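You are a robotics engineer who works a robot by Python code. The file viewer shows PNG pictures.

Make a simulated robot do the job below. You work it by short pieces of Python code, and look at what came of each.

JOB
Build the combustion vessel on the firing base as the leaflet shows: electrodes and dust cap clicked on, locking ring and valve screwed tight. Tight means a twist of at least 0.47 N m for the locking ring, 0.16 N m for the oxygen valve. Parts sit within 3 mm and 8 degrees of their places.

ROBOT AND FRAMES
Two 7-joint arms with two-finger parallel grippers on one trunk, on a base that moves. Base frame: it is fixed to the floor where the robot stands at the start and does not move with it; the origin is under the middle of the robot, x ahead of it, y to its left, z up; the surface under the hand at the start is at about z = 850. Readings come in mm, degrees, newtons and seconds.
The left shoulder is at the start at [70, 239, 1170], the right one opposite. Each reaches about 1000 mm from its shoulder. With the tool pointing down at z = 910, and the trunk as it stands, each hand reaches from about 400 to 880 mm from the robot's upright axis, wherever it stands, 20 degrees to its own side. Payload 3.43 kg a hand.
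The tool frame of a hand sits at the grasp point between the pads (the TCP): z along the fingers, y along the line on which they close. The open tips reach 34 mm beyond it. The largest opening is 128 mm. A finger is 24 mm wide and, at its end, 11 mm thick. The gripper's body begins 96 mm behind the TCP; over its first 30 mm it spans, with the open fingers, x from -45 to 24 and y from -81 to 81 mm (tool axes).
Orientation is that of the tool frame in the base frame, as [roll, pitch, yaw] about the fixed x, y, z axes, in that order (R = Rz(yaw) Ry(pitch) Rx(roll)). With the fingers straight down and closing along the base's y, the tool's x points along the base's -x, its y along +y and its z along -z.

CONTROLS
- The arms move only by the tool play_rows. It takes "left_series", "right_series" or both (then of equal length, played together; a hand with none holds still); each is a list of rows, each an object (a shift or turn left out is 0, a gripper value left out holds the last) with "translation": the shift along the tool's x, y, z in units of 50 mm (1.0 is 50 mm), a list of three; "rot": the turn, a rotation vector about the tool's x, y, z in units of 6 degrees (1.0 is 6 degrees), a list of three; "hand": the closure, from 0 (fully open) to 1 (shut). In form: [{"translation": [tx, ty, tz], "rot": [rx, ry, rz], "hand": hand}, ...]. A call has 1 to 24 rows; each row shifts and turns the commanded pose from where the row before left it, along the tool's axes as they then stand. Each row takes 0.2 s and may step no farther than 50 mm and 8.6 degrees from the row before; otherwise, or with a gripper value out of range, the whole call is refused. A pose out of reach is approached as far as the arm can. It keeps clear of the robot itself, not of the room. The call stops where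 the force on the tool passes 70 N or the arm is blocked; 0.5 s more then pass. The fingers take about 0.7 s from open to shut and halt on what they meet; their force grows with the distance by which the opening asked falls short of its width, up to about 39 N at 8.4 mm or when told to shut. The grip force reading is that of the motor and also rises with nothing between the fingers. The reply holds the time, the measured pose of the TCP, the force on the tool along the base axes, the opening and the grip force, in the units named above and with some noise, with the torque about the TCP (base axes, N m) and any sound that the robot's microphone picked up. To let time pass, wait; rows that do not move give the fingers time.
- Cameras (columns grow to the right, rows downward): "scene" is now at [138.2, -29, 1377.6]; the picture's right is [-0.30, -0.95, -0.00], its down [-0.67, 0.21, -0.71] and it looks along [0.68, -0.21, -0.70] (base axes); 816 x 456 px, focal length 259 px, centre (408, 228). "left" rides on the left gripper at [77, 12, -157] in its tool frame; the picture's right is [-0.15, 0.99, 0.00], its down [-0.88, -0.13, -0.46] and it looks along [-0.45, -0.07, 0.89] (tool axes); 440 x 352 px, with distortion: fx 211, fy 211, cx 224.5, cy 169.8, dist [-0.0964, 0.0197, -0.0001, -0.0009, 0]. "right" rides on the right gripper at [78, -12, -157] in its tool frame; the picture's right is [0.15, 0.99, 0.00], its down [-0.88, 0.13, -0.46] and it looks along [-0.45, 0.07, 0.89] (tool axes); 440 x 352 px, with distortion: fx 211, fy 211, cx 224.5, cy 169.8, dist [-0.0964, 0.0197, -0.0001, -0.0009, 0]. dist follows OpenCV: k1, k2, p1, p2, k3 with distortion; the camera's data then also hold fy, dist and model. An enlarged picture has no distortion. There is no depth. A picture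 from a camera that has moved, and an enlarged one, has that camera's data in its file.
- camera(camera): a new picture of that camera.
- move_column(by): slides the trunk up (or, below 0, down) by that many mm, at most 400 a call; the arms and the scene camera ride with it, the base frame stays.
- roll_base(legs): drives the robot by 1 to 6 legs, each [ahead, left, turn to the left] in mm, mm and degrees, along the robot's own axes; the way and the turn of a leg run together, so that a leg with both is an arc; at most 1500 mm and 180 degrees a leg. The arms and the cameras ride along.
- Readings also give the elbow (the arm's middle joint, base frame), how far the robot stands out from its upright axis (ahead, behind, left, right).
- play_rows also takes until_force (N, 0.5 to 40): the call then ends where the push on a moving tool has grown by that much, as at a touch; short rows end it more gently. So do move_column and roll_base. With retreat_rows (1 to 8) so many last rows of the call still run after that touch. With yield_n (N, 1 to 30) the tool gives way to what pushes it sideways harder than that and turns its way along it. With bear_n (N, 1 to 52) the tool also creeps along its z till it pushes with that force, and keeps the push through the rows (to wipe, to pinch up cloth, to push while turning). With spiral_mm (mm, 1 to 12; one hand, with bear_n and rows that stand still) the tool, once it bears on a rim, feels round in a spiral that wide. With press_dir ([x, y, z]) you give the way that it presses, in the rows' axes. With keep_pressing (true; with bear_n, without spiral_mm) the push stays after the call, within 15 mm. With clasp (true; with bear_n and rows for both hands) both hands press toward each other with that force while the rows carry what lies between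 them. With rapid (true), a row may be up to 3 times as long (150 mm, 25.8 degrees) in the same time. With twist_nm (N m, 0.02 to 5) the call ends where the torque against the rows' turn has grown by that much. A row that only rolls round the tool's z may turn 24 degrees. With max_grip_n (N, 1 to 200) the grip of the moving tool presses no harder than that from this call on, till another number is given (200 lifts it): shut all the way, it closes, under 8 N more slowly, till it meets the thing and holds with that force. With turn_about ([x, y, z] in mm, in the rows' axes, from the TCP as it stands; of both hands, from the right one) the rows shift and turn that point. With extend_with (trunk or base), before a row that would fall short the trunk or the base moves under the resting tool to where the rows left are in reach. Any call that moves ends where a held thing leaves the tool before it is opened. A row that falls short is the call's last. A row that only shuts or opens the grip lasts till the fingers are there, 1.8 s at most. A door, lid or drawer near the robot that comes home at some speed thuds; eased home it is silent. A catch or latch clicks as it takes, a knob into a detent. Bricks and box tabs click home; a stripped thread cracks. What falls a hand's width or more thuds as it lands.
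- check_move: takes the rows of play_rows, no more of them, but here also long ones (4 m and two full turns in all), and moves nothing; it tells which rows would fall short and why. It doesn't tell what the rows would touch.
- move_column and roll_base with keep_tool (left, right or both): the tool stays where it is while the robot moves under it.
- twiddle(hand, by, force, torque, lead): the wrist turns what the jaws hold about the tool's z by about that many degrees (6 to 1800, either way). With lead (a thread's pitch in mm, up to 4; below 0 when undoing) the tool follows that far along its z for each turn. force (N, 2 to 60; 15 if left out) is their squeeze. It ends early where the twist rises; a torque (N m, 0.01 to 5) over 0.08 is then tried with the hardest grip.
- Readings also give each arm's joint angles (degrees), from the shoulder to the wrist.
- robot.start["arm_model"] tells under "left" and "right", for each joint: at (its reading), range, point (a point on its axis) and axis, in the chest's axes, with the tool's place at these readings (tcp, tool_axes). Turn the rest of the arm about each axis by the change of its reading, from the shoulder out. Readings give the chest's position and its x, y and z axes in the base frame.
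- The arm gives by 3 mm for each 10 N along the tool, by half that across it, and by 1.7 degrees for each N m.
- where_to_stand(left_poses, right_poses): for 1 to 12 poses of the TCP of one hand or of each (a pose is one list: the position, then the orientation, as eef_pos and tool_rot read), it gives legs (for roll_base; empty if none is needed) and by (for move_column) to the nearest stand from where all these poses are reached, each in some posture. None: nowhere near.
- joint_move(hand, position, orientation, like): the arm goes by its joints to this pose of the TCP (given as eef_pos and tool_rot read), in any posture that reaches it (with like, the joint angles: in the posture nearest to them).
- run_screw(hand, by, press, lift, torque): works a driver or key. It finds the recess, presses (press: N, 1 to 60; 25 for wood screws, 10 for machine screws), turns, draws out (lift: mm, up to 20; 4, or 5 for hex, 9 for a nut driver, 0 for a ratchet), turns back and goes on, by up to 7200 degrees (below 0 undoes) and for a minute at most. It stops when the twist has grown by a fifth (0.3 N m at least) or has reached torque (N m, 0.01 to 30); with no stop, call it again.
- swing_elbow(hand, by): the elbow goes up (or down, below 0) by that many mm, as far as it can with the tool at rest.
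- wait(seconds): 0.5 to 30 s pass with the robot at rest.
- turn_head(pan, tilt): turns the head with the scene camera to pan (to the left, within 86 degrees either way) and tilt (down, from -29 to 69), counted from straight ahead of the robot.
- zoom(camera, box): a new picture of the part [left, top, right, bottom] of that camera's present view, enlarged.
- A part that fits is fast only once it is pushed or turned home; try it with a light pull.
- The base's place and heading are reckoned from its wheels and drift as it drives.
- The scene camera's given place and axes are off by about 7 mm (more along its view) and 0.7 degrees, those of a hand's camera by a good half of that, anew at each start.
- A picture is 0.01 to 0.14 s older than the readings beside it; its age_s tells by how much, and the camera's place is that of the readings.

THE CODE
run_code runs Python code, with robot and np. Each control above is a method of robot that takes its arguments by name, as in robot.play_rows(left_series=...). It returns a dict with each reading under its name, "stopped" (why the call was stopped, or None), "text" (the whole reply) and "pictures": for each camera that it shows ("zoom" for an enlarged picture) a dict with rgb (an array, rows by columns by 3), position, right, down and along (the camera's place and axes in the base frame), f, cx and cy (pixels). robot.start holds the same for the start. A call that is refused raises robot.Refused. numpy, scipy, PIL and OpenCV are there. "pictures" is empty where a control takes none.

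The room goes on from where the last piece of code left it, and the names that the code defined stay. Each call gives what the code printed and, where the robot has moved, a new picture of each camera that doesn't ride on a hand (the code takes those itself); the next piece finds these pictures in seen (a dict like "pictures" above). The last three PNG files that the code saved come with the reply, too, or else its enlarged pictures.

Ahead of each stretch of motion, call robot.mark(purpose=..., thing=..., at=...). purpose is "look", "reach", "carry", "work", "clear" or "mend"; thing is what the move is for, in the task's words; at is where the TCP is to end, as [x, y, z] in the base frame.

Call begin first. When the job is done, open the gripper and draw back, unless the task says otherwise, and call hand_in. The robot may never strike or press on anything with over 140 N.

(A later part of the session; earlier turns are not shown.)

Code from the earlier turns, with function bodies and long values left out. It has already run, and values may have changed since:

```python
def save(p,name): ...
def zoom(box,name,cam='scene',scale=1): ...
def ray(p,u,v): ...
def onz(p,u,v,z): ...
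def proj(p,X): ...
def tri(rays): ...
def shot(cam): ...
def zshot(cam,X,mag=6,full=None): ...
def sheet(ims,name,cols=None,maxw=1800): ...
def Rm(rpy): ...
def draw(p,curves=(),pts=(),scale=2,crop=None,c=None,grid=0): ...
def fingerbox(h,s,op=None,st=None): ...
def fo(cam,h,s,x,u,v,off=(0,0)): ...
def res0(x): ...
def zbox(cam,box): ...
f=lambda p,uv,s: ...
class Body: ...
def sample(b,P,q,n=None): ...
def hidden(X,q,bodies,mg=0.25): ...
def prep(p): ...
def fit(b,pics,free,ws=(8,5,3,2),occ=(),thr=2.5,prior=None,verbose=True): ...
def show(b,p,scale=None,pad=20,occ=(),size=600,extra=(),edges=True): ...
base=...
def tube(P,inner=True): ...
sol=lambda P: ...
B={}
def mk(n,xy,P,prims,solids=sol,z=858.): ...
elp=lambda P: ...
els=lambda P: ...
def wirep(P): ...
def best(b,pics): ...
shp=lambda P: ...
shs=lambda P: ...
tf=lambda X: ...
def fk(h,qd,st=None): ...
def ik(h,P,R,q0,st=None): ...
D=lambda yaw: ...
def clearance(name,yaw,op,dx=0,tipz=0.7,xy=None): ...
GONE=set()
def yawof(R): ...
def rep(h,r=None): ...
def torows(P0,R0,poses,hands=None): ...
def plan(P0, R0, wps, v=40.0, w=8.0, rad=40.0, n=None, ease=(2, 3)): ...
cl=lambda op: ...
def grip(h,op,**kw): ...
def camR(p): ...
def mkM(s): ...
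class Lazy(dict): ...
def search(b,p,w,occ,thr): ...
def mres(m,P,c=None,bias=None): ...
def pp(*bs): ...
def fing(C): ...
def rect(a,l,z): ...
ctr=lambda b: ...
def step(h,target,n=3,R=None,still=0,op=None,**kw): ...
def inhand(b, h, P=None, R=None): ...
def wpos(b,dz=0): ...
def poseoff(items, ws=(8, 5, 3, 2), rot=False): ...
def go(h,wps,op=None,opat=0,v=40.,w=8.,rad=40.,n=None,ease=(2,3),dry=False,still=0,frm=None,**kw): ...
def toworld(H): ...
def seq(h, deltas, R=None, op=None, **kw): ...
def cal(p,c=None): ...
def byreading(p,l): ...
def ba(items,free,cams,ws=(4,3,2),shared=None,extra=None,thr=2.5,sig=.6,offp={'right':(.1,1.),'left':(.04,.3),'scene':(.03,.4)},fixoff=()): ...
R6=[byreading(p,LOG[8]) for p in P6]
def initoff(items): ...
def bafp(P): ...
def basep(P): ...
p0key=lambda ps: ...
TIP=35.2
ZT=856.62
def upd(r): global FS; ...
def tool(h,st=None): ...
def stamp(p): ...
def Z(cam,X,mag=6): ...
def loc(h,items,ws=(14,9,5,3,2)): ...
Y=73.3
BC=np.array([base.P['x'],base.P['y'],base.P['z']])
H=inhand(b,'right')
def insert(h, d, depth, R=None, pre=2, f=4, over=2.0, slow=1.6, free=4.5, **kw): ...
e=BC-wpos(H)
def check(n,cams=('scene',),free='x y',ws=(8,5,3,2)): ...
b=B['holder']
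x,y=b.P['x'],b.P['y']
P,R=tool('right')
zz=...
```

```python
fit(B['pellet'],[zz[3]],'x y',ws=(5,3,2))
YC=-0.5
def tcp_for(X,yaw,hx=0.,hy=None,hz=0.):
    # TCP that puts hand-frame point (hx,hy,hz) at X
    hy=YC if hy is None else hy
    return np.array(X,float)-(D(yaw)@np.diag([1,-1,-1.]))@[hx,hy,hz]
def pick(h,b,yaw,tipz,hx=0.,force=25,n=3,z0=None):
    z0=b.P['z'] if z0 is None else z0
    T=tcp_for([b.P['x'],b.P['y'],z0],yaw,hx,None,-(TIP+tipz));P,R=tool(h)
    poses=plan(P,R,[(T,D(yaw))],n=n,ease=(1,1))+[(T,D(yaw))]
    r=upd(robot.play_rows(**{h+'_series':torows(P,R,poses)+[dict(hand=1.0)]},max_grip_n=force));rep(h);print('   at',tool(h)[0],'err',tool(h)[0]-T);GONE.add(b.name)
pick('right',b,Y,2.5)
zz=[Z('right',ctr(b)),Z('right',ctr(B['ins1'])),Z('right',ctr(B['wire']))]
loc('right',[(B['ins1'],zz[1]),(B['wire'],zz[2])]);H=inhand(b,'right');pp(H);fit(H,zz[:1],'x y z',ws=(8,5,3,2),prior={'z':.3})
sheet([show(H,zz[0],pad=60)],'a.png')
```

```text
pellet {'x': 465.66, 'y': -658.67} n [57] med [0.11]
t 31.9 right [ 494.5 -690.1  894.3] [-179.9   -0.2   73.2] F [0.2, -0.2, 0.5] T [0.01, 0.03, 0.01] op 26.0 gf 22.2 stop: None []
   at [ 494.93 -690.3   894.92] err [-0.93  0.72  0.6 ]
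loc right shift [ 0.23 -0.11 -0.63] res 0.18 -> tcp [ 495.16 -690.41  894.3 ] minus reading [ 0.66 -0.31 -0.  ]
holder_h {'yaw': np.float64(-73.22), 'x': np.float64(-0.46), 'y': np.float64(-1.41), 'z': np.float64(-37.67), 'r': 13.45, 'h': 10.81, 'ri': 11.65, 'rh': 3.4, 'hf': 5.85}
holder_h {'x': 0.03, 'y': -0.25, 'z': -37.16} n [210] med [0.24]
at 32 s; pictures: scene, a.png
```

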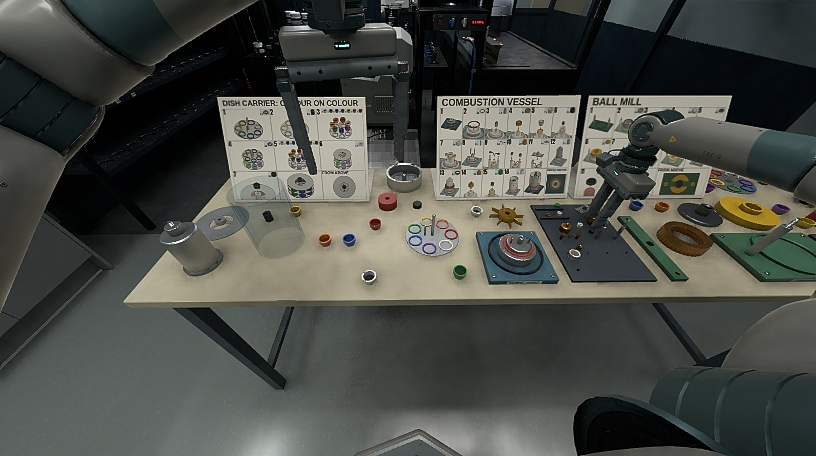

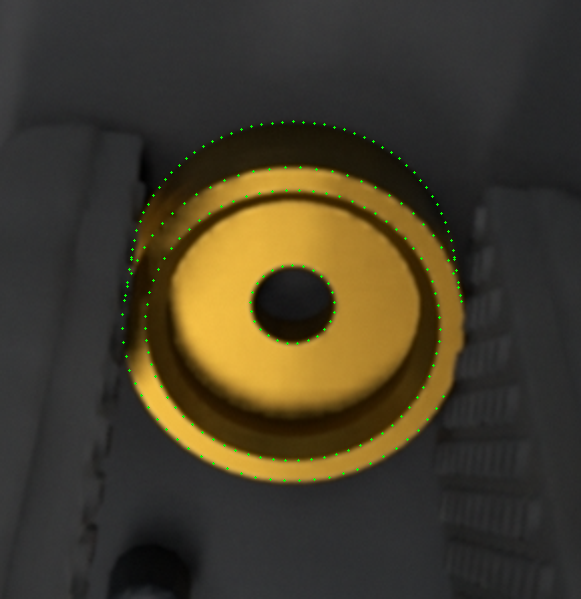

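```python
H.P['z']=-37.5;fit(H,zz[:1],'x y',ws=(3,2))
def carry(h,H,X,yaw,zup,rad=40,still=2,zup2=None,**kw):
    T=tcp_for(X,yaw,H.P['x'],H.P['y'],H.P['z']);P,R=tool(h)
    return go(h,[([P[0],P[1],zup],yawof(R)),([T[0],T[1],zup2 or zup],yaw),(T,yaw)],rad=rad,still=still,**kw)
robot.mark(purpose='carry',thing='crucible holder',at=list(tcp_for(BC+[0,0,20],Y,0,None,H.P['z'])))
r=carry('right',H,BC+[0,0,28.5],Y,1010)
zz=[Z('right',BC+[0,0,15],3.5),Z('right',BC+[0,0,25],6),Z('left',BC+[0,0,15],5),Z('scene',BC+[0,0,15])]
loc('right',[(base,zz[0],[H]),(base,zz[1],[H])]);loc('left',[(base,zz[2],[H,B['post']])])
fit(H,zz[1:2],'x y',ws=(6,4,3,2));print(wpos(H)-BC)
W=toworld(H);fit(W,zz[2:],'x y z',ws=(4,3,2));print(wpos(W)-BC)
sheet([show([H,base,B['post']],p,size=800) for p in zz],'a.png',2)
```

```text
holder_h {'x': -0.1, 'y': -0.27} n [210] med [0.25]
t 35.2 right [ 455.  -408.6  970.4] [-180.     0.4   73.1] F [-0.4, 0.1, 0.0] T [-0.02, 0.01, -0.01] op 26.0 gf 22.3 stop: None []
   at [ 455.51 -408.13  970.1 ] err [-1.15 -1.21 -1.95] rot [-0.3   0.15 -0.14] rows 15
loc right shift [0.38 1.33 0.58] res 0.35 -> tcp [ 455.89 -406.79  970.68] minus reading [0.89 1.81 0.28]
loc left shift [-0.2  -0.23  0.5 ] res 0.26 -> tcp [ 518.72  -61.04 1177.94] minus reading [-0.28  0.16  0.24]
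holder_h {'x': -0.07, 'y': -0.26} n [211] med [0.17]
[-0.87 -0.04 27.14]
holder {'x': 456.04, 'y': -407.32, 'z': 932.54} n [47, 34] med [0.11, 0.21]
[-0.85 -0.22 26.5 ]
at 35 s; pictures: scene, a.png
```

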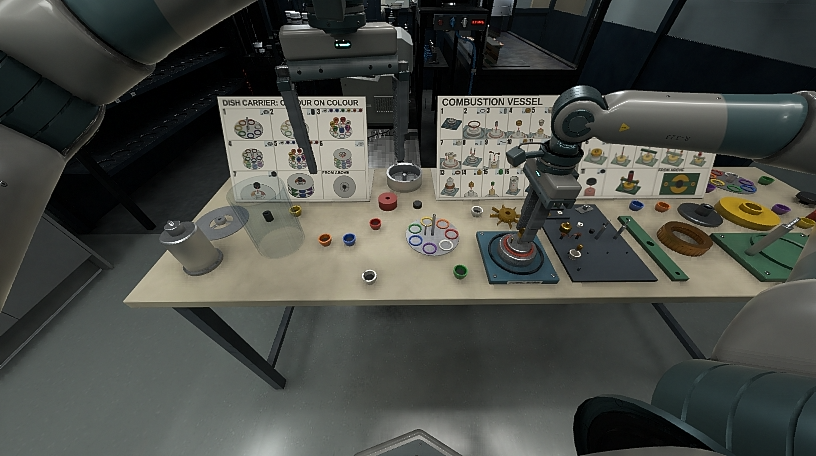

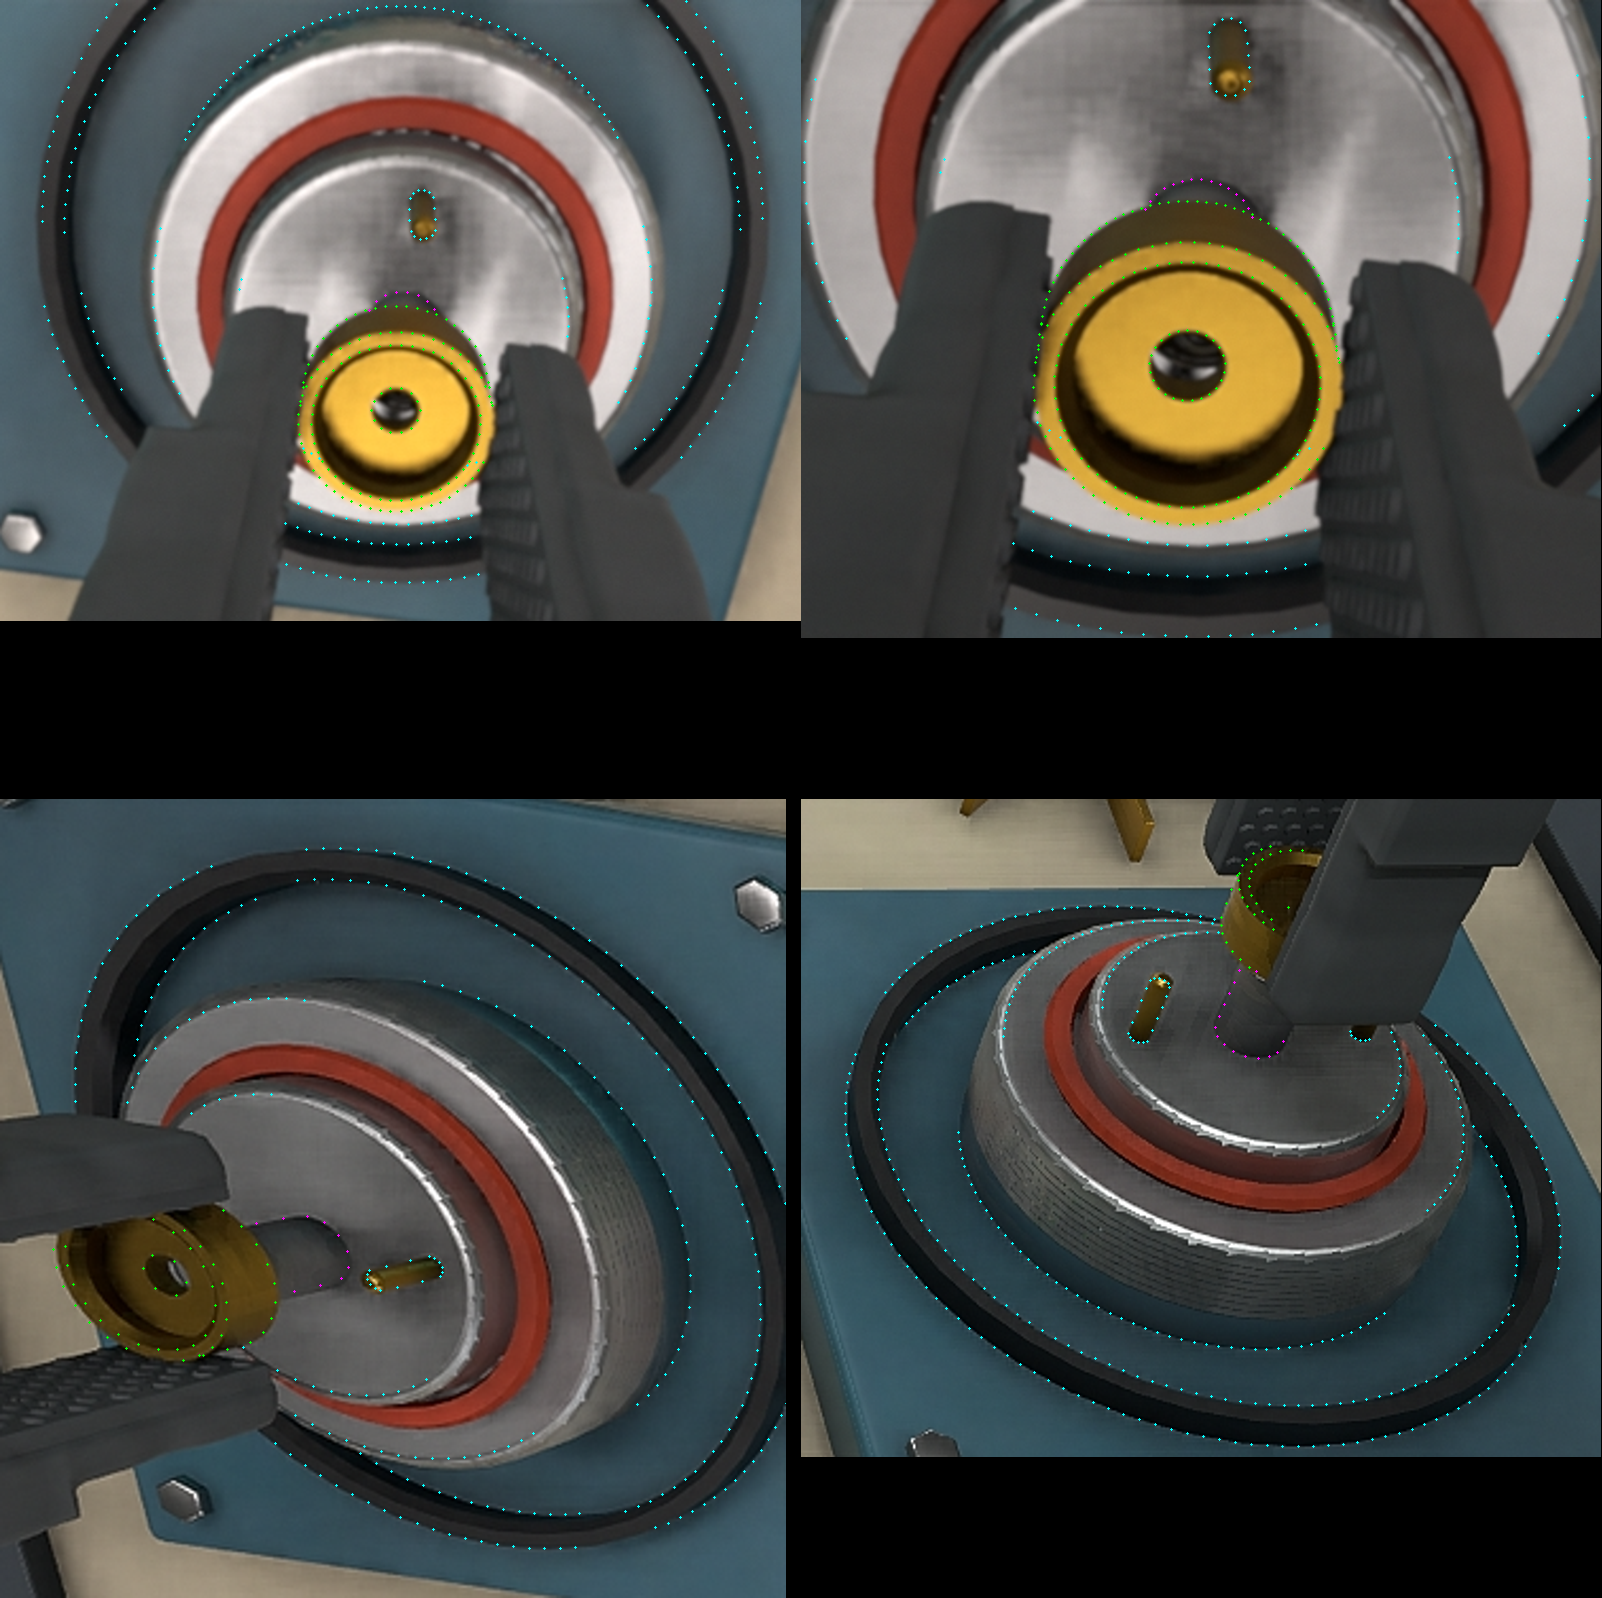

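```python
r=insert('right',[0.35,0.1],7.0,free=2,slow=1.3,f=4)
def relook(H,z=15,extra=()):
    zz=[Z('right',BC+[0,0,10],3.5),Z('right',wpos(H,3),6)]
    loc('right',[(base,zz[0],[H]+list(extra)),(base,zz[1],[H]+list(extra))]);return zz
zz=relook(H);fit(H,zz[1:2],'x y',ws=(6,4,3,2));print(wpos(H)-BC)
sheet([show([H],zz[1],size=600,pad=40)],'a.png',2)
```

```text
t 37.2 right [ 456.5 -407.2  962.7] [-180.     0.4   73.1] F [0.3, -0.1, 0.5] T [-0.01, -0.02, 0.0] op 26.0 gf 21.4 stop: None []
   at [ 456.35 -406.96  962.89] moved [ 0.47 -0.16 -7.78] rot [0.01 0.05 0.02]
loc right shift [0.08 0.5  0.86] res 0.38 -> tcp [ 456.43 -406.46  963.75] minus reading [-0.07  0.74  1.05]
holder_h {'x': -0.04, 'y': -0.19} n [205] med [0.25]
[-0.41  0.35 20.21]
at 37 s; pictures: scene, a.png
```

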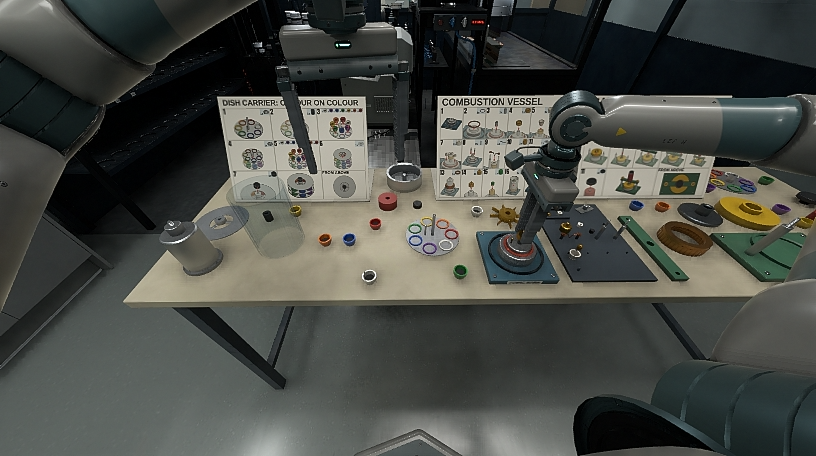

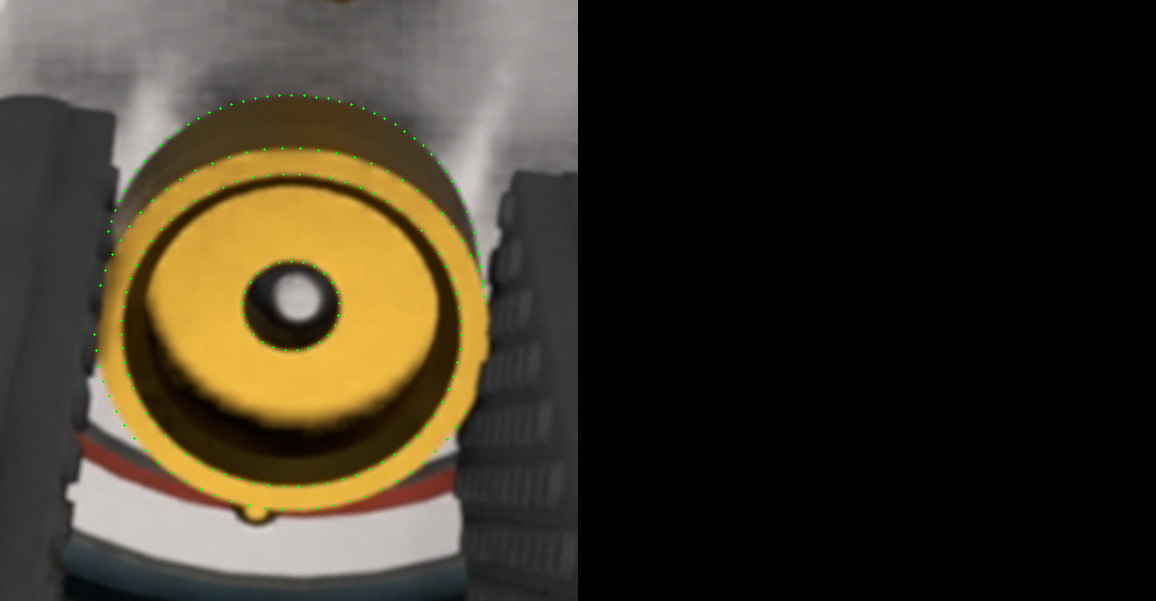

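```python
check('cruc')
robot.mark(purpose='clear',thing='crucible holder',at=[BC[0],BC[1],990])
grip('right',36,max_grip_n=200)
B['holder'].P.update(x=BC[0],y=BC[1],z=BC[2]+20)
b=B['cruc'];T=tcp_for([b.P['x'],b.P['y'],ZT+23+TIP],Y)
robot.mark(purpose='reach',thing='crucible',at=[T[0],T[1],ZT+8+TIP])
P,R=tool('right')
r=go('right',[([P[0],P[1],995],Y),([T[0],T[1],990],Y),(T,Y)],rad=35,still=1)
zz=[Z('right',ctr(b)),Z('right',BC+[0,0,-20],2.5),Z('scene',BC+[0,0,10]),Z('left',BC+[0,0,10],5)]
loc('right',[(b,zz[0])]);pp(inhand(b,'right'));loc('left',[(base,zz[3],[B['holder'],B['post']])])
fit(B['holder'],zz[2:],'x y z',ws=(3,2));print(wpos(B['holder'])-BC)
sheet([show(b,zz[0],pad=60),show(B['holder'],zz[2]),show(B['holder'],zz[3])],'a.png',3)
```

```text
cruc {'x': 408.92, 'y': -544.51} n [74] med [0.12]
   shift [ 0.14 -0.16]
t 37.7 right [ 456.5 -406.9  962.5] [179.8   0.3  73.2] F [0.8, 0.2, -0.4] T [0.02, 0.03, 0.0] op 36.2 gf 0.0 stop: None []
t 40.2 right [ 410.6 -545.9  915.7] [-179.8    0.2   73.5] F [-0.2, 0.6, -0.1] T [0.0, -0.01, 0.01] op 36.2 gf 0.0 stop: None []
   at [ 410.86 -545.48  916.1 ] err [ 2.56 -1.27  1.28] rot [-0.08  0.18  0.18] rows 10
loc right shift [-0.39  0.3  -0.3 ] res 0.07 -> tcp [ 410.47 -545.18  915.8 ] minus reading [-0.13  0.72  0.1 ]
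cruc_h {'yaw': np.float64(-73.48), 'x': np.float64(0.45), 'y': np.float64(1.71), 'z': np.float64(-59.18), 'r': 12.52, 'ri': 9.95, 'r0': 8.34, 'h': 16.97}
loc left shift [-0.27 -0.32  0.39] res 0.28 -> tcp [ 518.74  -61.22 1177.62] minus reading [-0.36  0.08  0.12]
holder {'x': 456.37, 'y': -406.78, 'z': 925.47} n [107, 69] med [0.14, 0.15]
[-0.52  0.32 19.42]
at 40 s; pictures: scene, a.png
```

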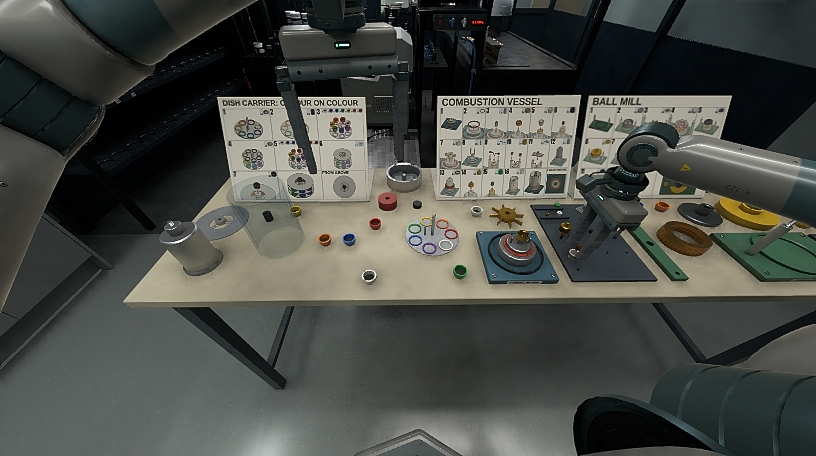

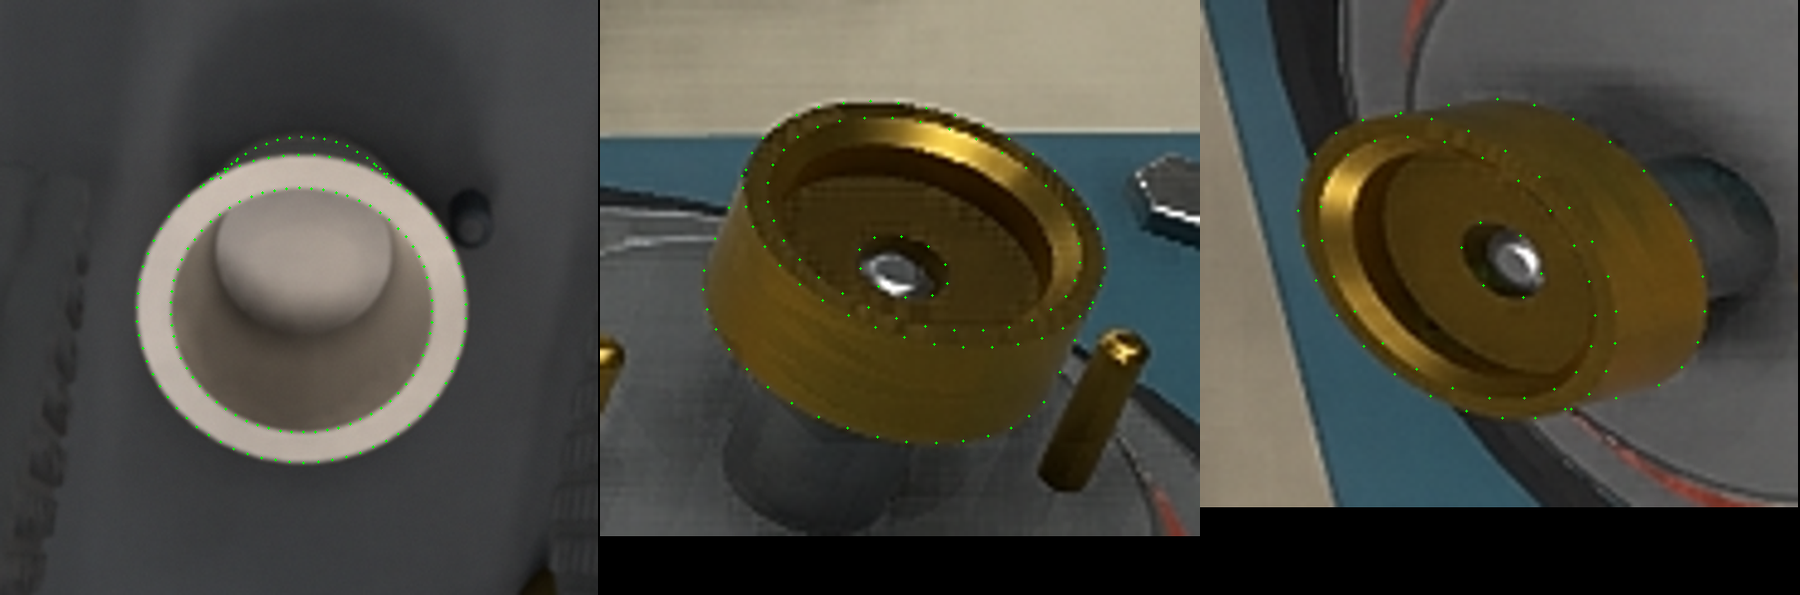

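```python
pick('right',b,Y,8.5,force=12)
zz=[Z('right',ctr(b)),Z('right',ctr(B['sl1'])),Z('right',BC+[0,0,-30],3)]
loc('right',[(B['sl1'],zz[1])]);H=inhand(b,'right');pp(H);fit(H,zz[:1],'x y z',ws=(12,8,5,3,2),prior={'z':.3})
im=show(H,zz[0],pad=60)
robot.mark(purpose='carry',thing='crucible',at=list(tcp_for(BC+[0,0,25.6],Y,0,None,H.P['z'])))
r=carry('right',H,wpos(B['holder'])+[0,0,15],Y,1005,rad=35)
STK=[B['post'],B['holder']]
zz=relook(H,extra=STK);fit(H,zz[1:2],'x y z tx ty',ws=(6,4,3,2),prior={'z':.3});print(wpos(H)-wpos(B['holder']))
zl=Z('left',BC+[0,0,25],5);loc('left',[(base,zl,[H]+STK)])
sheet([im,show([H,B['holder']],zz[1],size=600,pad=40),show([H,B['holder']],zl,size=600,pad=20)],'a.png',3)
```

```text
t 42.7 right [ 406.5 -544.   898.5] [-179.9   -0.3   73.4] F [-0.5, -0.2, 1.3] T [-0.02, -0.01, 0.01] op 24.0 gf 9.9 stop: None []
   at [ 406.53 -544.    899.25] err [-1.76  0.2  -1.07]
numpy/_core/fromnumeric.py:3860: RuntimeWarning: Mean of empty slice.
  return _methods._mean(a, axis=axis, dtype=dtype,
numpy/_core/_methods.py:144: RuntimeWarning: invalid value encountered in scalar divide
  ret = ret.dtype.type(ret / rcount)
loc right shift [0. 0. 0.] res nan -> tcp [ 406.53 -544.    899.25] minus reading [ 0.03 -0.    0.75]
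cruc_h {'yaw': np.float64(-73.35), 'x': np.float64(0.08), 'y': np.float64(-2.35), 'z': np.float64(-42.62), 'r': 12.52, 'ri': 9.95, 'r0': 8.34, 'h': 16.97}
cruc_h {'x': -0.14, 'y': -0.25, 'z': -42.65} n [164] med [0.09]
t 44.9 right [ 456.3 -406.4  982.8] [179.8   0.3  73.4] F [0.0, -0.5, -0.2] T [0.01, -0.02, 0.03] op 24.0 gf 10.5 stop: None []
   at [ 455.94 -406.15  982.57] err [-0.22  0.42 -0.55] rot [-0.33 -0.12  0.08] rows 11
loc right shift [-0.32  0.62  0.37] res 0.35 -> tcp [ 455.62 -405.54  982.94] minus reading [-0.68  0.86  0.14]
cruc_h {'x': 0.89, 'y': -0.24, 'z': -41.23, 'tx': -0.11, 'ty': -1.5} n [165] med [0.33]
[-0.17  1.79 16.24]
loc left shift [-0.07 -0.22  0.26] res 0.29 -> tcp [ 518.66  -61.43 1177.6 ] minus reading [-0.14  0.17  0.  ]
at 45 s; pictures: scene, a.png
```

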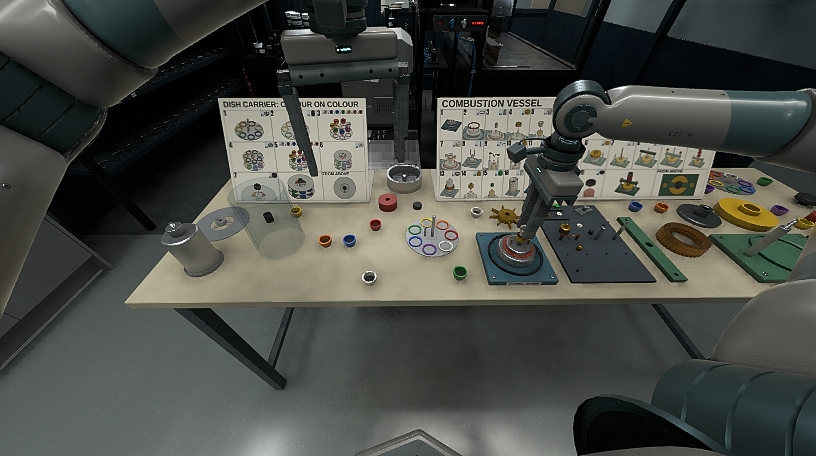

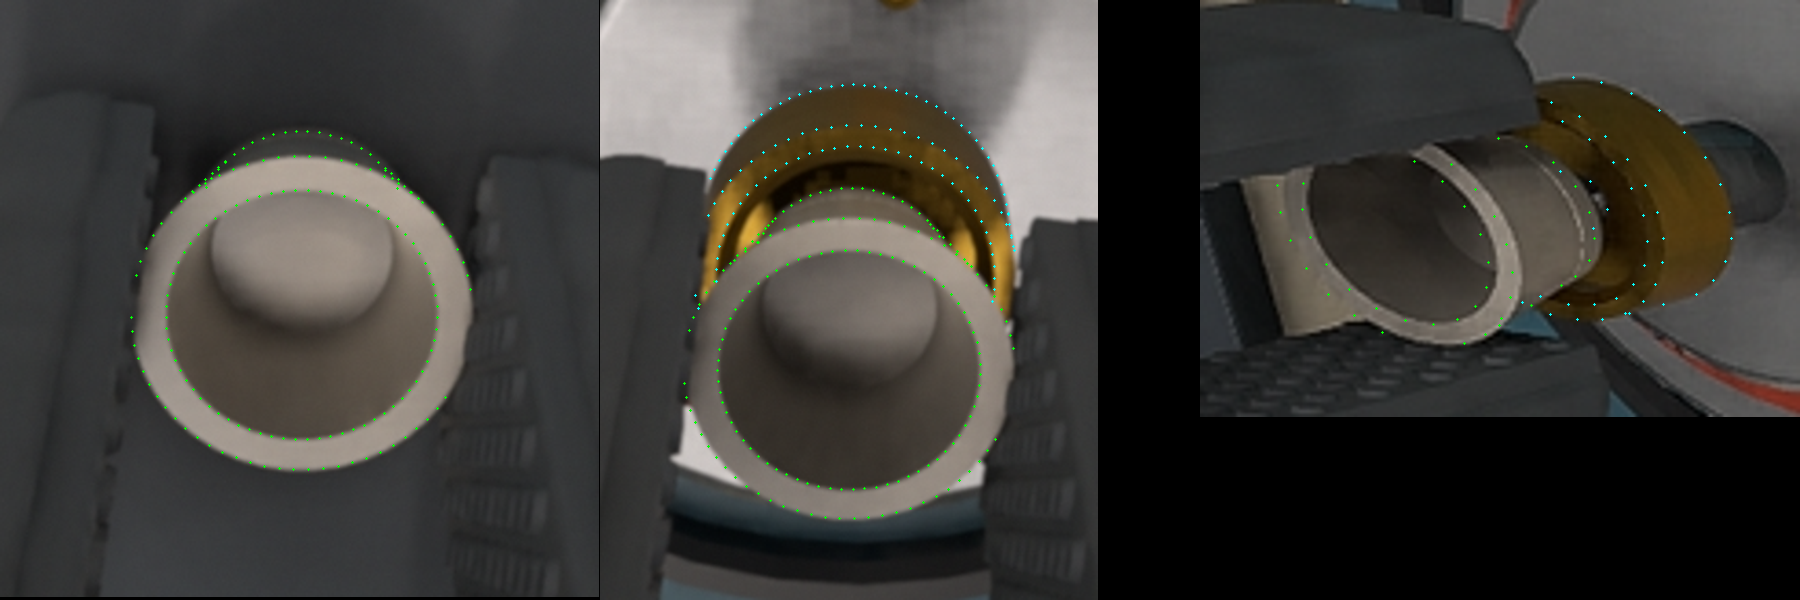

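```python
H.P.update(z=-42.65,tx=0,ty=0);fit(H,[zz[1],zl],'x y ty',ws=(6,4,3,2));e=wpos(B['holder'])-wpos(H);print(e)
r=insert('right',[e[0]*.7,e[1]*.8],-e[2]-5.85,free=3.5,slow=1.5,f=3,over=2)
zz=relook(H,extra=STK);fit(H,zz[1:2],'x y',ws=(6,4,3,2));print(wpos(H)-wpos(B['holder']))
zl=Z('left',BC+[0,0,25],5);loc('left',[(base,zl,[H]+STK)])
sheet([show([H,B['holder']],zz[1],size=600,pad=40),show([H,B['holder']],zl,size=600,pad=20)],'a.png',3)
```

```text
cruc_h {'x': 0.33, 'y': -0.29, 'ty': -1.39} n [166, 42] med [0.37, 0.38]
[  0.28  -1.24 -14.82]
t 47.2 right [ 457.  -408.   974.7] [179.8   0.2  73.4] F [-0.2, -0.4, 0.5] T [-0.01, 0.02, 0.03] op 24.0 gf 10.3 stop: stopped in row 9 (right hand): the force on the tool changed by as much as was asked; the commanded pose now lies on the row's line, as far along as the tool got []
   at [ 457.16 -407.73  973.41] moved [ 1.53 -2.19 -9.52] rot [0.09 0.02 0.01]
loc right shift [-0.48  0.8   0.68] res 0.35 -> tcp [ 456.67 -406.93  974.09] minus reading [-0.33  1.07 -0.61]
cruc_h {'x': 0.31, 'y': -0.29} n [166] med [0.48]
[ 0.75 -0.1   5.98]
loc left shift [-0.08 -0.24  0.41] res 0.26 -> tcp [ 518.96  -61.32 1177.48] minus reading [-0.14  0.18  0.18]
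at 47 s; pictures: scene, a.png
```

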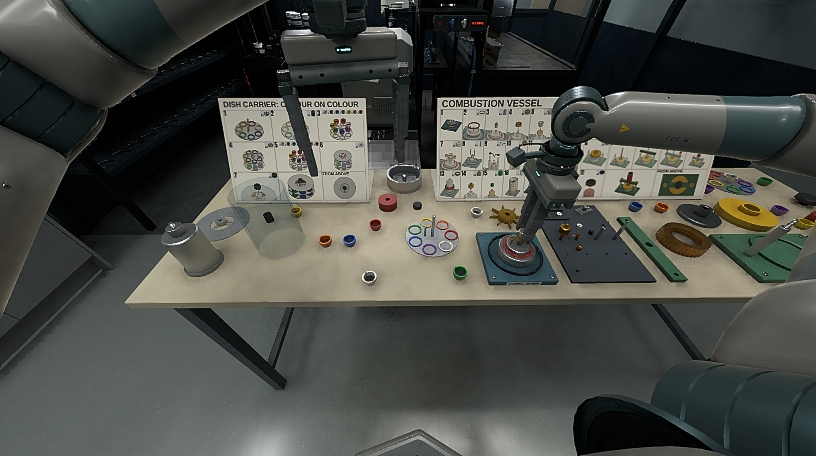

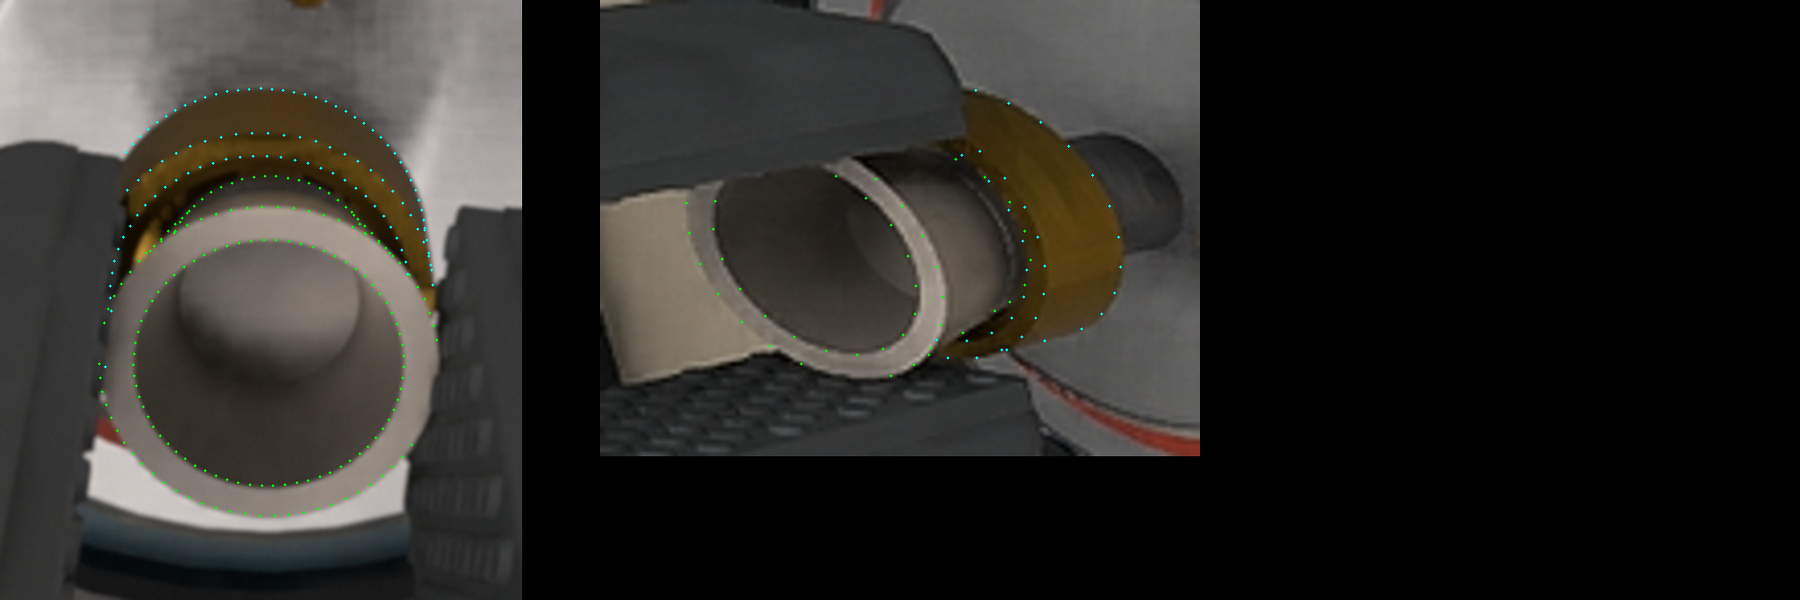

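```python
check('pellet')
print([(yw,clearance('pellet',yw,21,0,5)) for yw in(158,163,168,173)])
robot.mark(purpose='clear',thing='crucible',at=[BC[0],BC[1],1000])
grip('right',34,max_grip_n=200)
B['cruc'].P.update(x=BC[0],y=BC[1],z=BC[2]+25.5)
b=B['pellet'];YP=166;T=tcp_for([b.P['x'],b.P['y'],ZT+15+TIP],YP)
robot.mark(purpose='reach',thing='pellet',at=[T[0],T[1],ZT+5.5+TIP])
P,R=tool('right')
r=go('right',[([P[0],P[1],1005],Y),([T[0],T[1],985],YP),(T,YP)],op={5:21},rad=[25,14],still=2)
zz=[Z('right',ctr(b)),Z('right',ctr(B['sl1'])),Z('right',ctr(B['wire'])),Z('right',ctr(B['el1']),5),Z('scene',BC+[0,0,20]),Z('left',BC+[0,0,20],5)]
loc('right',[(B['sl1'],zz[1]),(B['wire'],zz[2]),(B['el1'],zz[3])]);pp(inhand(b,'right'));STK=[B['post'],B['holder'],B['cruc']];loc('left',[(base,zz[5],STK)])
fit(B['cruc'],zz[4:],'x y z tx ty',ws=(3,2),occ=STK[:1]);print(wpos(B['cruc'])-BC)
sheet([show(b,zz[0],pad=120),show(B['cruc'],zz[4]),show(B['cruc'],zz[5])],'a.png',3)
```

```text
pellet {'x': 465.92, 'y': -658.94} n [23] med [0.14]
   shift [ 0.26 -0.26]
[(158, (np.float64(5.1), 'ins1')), (163, (np.float64(7.0), 'ins1')), (168, (np.float64(8.6), 'ins1')), (173, (np.float64(10.0), 'el1'))]
t 47.8 right [ 455.8 -407.8  973.6] [179.9   0.2  73.4] F [0.1, -1.1, -0.7] T [-0.02, 0.02, -0.01] op 34.0 gf 0.0 stop: None []
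t 51.8 right [ 465.1 -660.   906.7] [179.8   0.  166.1] F [-0.2, -0.6, 0.4] T [0.0, 0.0, 0.02] op 21.0 gf 0.1 stop: None []
   at [ 465.39 -660.28  907.71] err [-0.15 -1.12  0.89] rot [0.18 0.02 0.08] rows 19
loc right shift [ 0.01 -0.46 -0.1 ] res 0.25 -> tcp [ 465.4  -660.74  907.61] minus reading [ 0.3  -0.74  0.91]
pellet_h {'yaw': np.float64(-166.08), 'x': np.float64(0.19), 'y': np.float64(-1.91), 'z': np.float64(-51.0), 'r': 6.0, 'h': 9.07}
loc left shift [-0.06 -0.31  0.36] res 0.27 -> tcp [ 518.95  -61.25 1177.64] minus reading [-0.15  0.05  0.14]
cruc {'x': 457.03, 'y': -407.35, 'z': 931.08, 'tx': 0.38, 'ty': 0.16} n [87, 59] med [0.11, 0.13]
[ 0.14 -0.26 25.04]
at 52 s; pictures: scene, a.png
```

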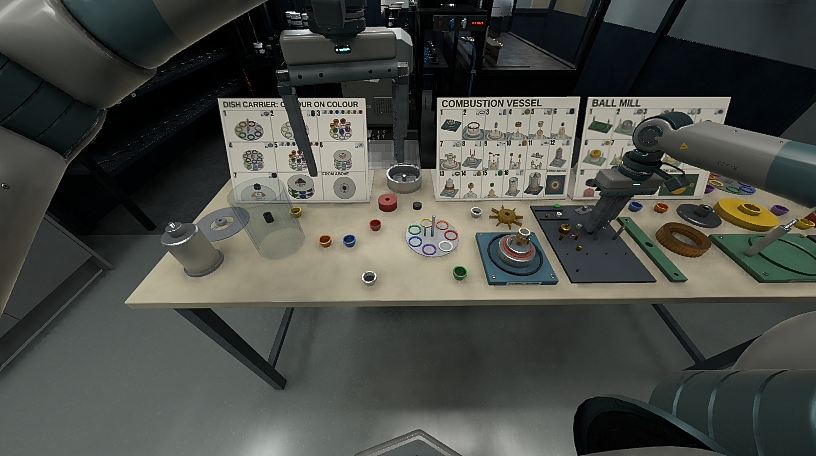

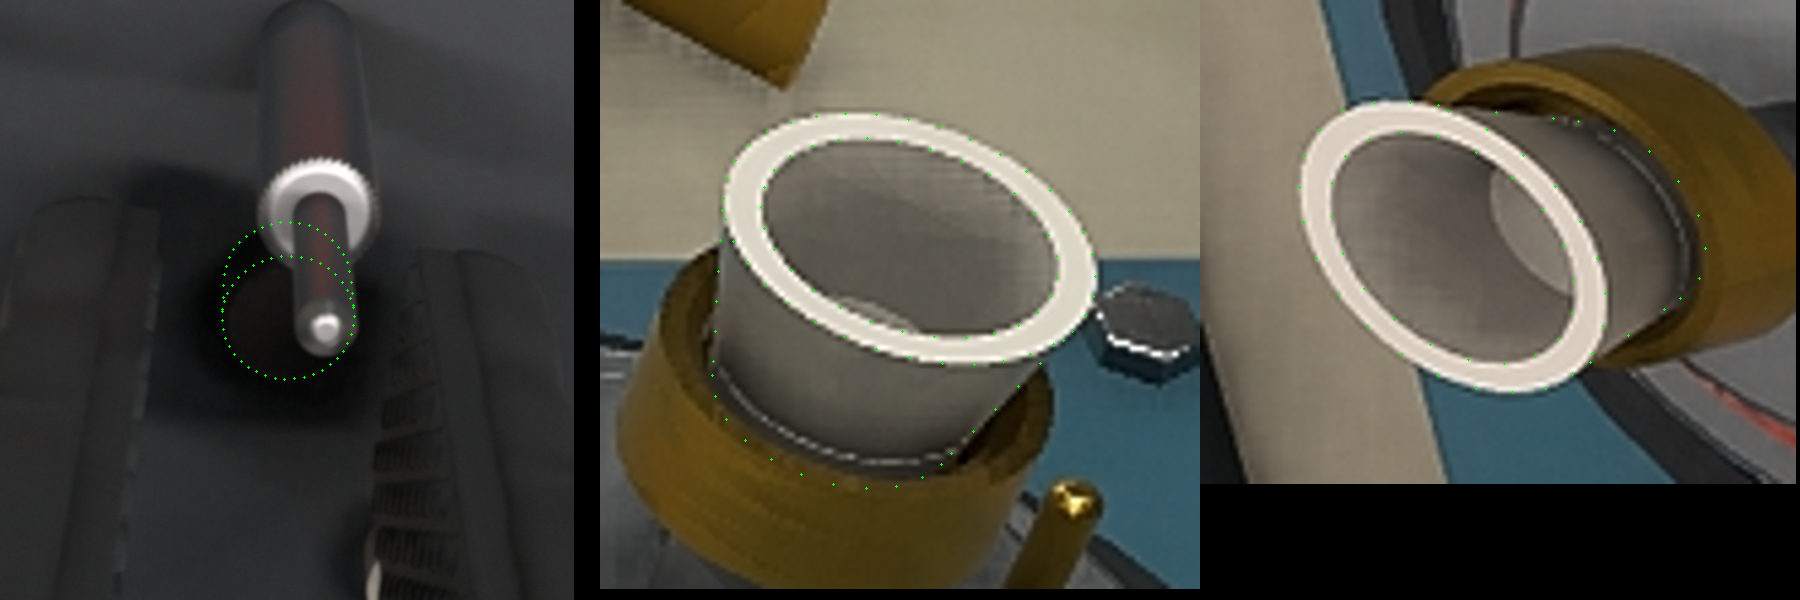

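```python
def down(h,b,yaw,tipz,hx=0.,k=0.6,n=3,z0=None,**kw):
    z0=b.P['z'] if z0 is None else z0
    T=tcp_for([b.P['x'],b.P['y'],z0],yaw,hx,None,-(TIP+tipz));P,R=tool(h);T2=T.copy();T2[:2]=P[:2]+k*(T[:2]-P[:2])
    poses=plan(P,R,[(T2,D(yaw))],n=n,ease=(1,1))+[(T2,D(yaw))]
    r=upd(robot.play_rows(**{h+'_series':torows(P,R,poses)},**kw));rep(h);print('   at',tool(h)[0],'err',tool(h)[0]-T)
YC=-0.3
down('right',b,YP,5.3)
zz=[Z('right',ctr(b)),Z('right',ctr(B['sl1'])),Z('right',ctr(B['wire'])),Z('right',ctr(B['el1']),5)]
loc('right',[(B['sl1'],zz[1]),(B['wire'],zz[2]),(B['el1'],zz[3])]);H=inhand(b,'right');pp(H);print('tips above tray',-H.P['z']-TIP)
```

```text
t 52.9 right [ 466.  -658.   896.6] [-179.9    0.   166.1] F [0.0, -0.8, 1.2] T [-0.03, 0.01, -0.02] op 21.0 gf 0.1 stop: None []
   at [ 466.02 -658.29  897.13] err [0.43 0.67 0.01]
loc right shift [-0.33 -0.6  -0.57] res 0.2 -> tcp [ 465.69 -658.89  896.55] minus reading [-0.31 -0.89 -0.05]
pellet_h {'yaw': np.float64(-166.05), 'x': np.float64(0.04), 'y': np.float64(-0.34), 'z': np.float64(-39.93), 'r': 6.0, 'h': 9.07}
tips above tray 4.729886635082629
at 53 s; pictures: scene, 279_zoom.png, 280_zoom.png, 281_zoom.png
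```

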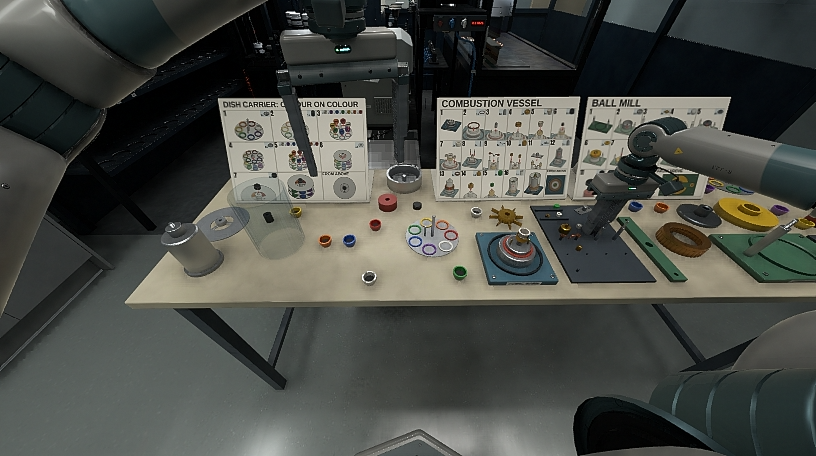

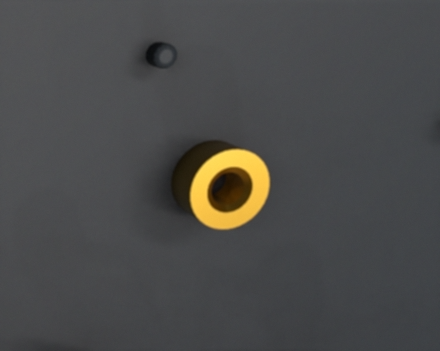

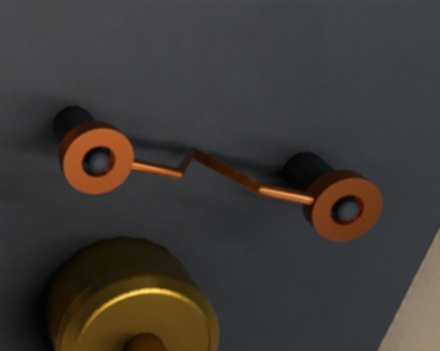

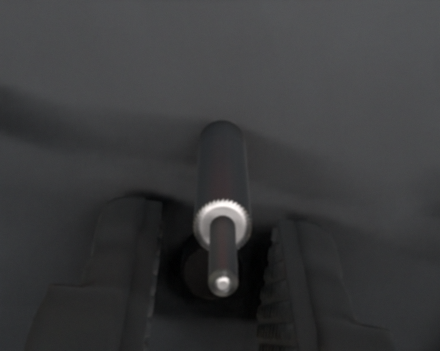

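```python
grip('right',0,max_grip_n=10);GONE.add('pellet')
CT=wpos(B['cruc'],B['cruc'].P['h'])
robot.mark(purpose='carry',thing='pellet',at=list(tcp_for(CT+[0,0,-4],Y,0,None,H.P['z'])))
r=carry('right',H,CT+[0,0,5],Y,1018,rad=[30,14],still=2)
zz=[Z('right',BC+[0,0,10],3.5),Z('right',wpos(H,3),6),Z('left',BC+[0,0,35],5),Z('scene',BC+[0,0,35])]
loc('right',[(base,zz[0],[H]+STK),(B['cruc'],zz[1],[H]),(B['holder'],zz[1],[H]+STK)]);loc('left',[(base,zz[2],[H]+STK)])
fit(H,zz[1:3],'x y',ws=(6,4,3,2));print(wpos(H)-CT)
sheet([show([H,B['cruc']],p,size=600,pad=40) for p in zz[1:]],'a.png',3)
```

```text
t 53.9 right [ 465.9 -658.   896.5] [-179.9    0.1  166.1] F [0.3, 0.6, 0.1] T [0.0, -0.05, 0.0] op 11.0 gf 12.4 stop: None []
t 58.1 right [ 457.5 -407.7  992.8] [179.9   0.1  73.1] F [-0.9, 0.1, -0.5] T [0.06, 0.01, 0.0] op 11.0 gf 11.8 stop: None []
   at [ 456.75 -407.97  992.65] err [ 0.01 -0.56 -0.32] rot [-0.12 -0.07 -0.21] rows 20
loc right shift [-0.4   0.51  0.85] res 0.36 -> tcp [ 456.35 -407.46  993.5 ] minus reading [-1.15  0.24  0.7 ]
loc left shift [-0.22 -0.49  0.3 ] res 0.28 -> tcp [ 518.79  -61.38 1177.58] minus reading [-0.31 -0.08  0.08]
pellet_h {'x': 0.41, 'y': -0.3} n [37, 10] med [0.31, 0.96]
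[-0.27  0.23  5.53]
at 58 s; pictures: scene, a.png
```

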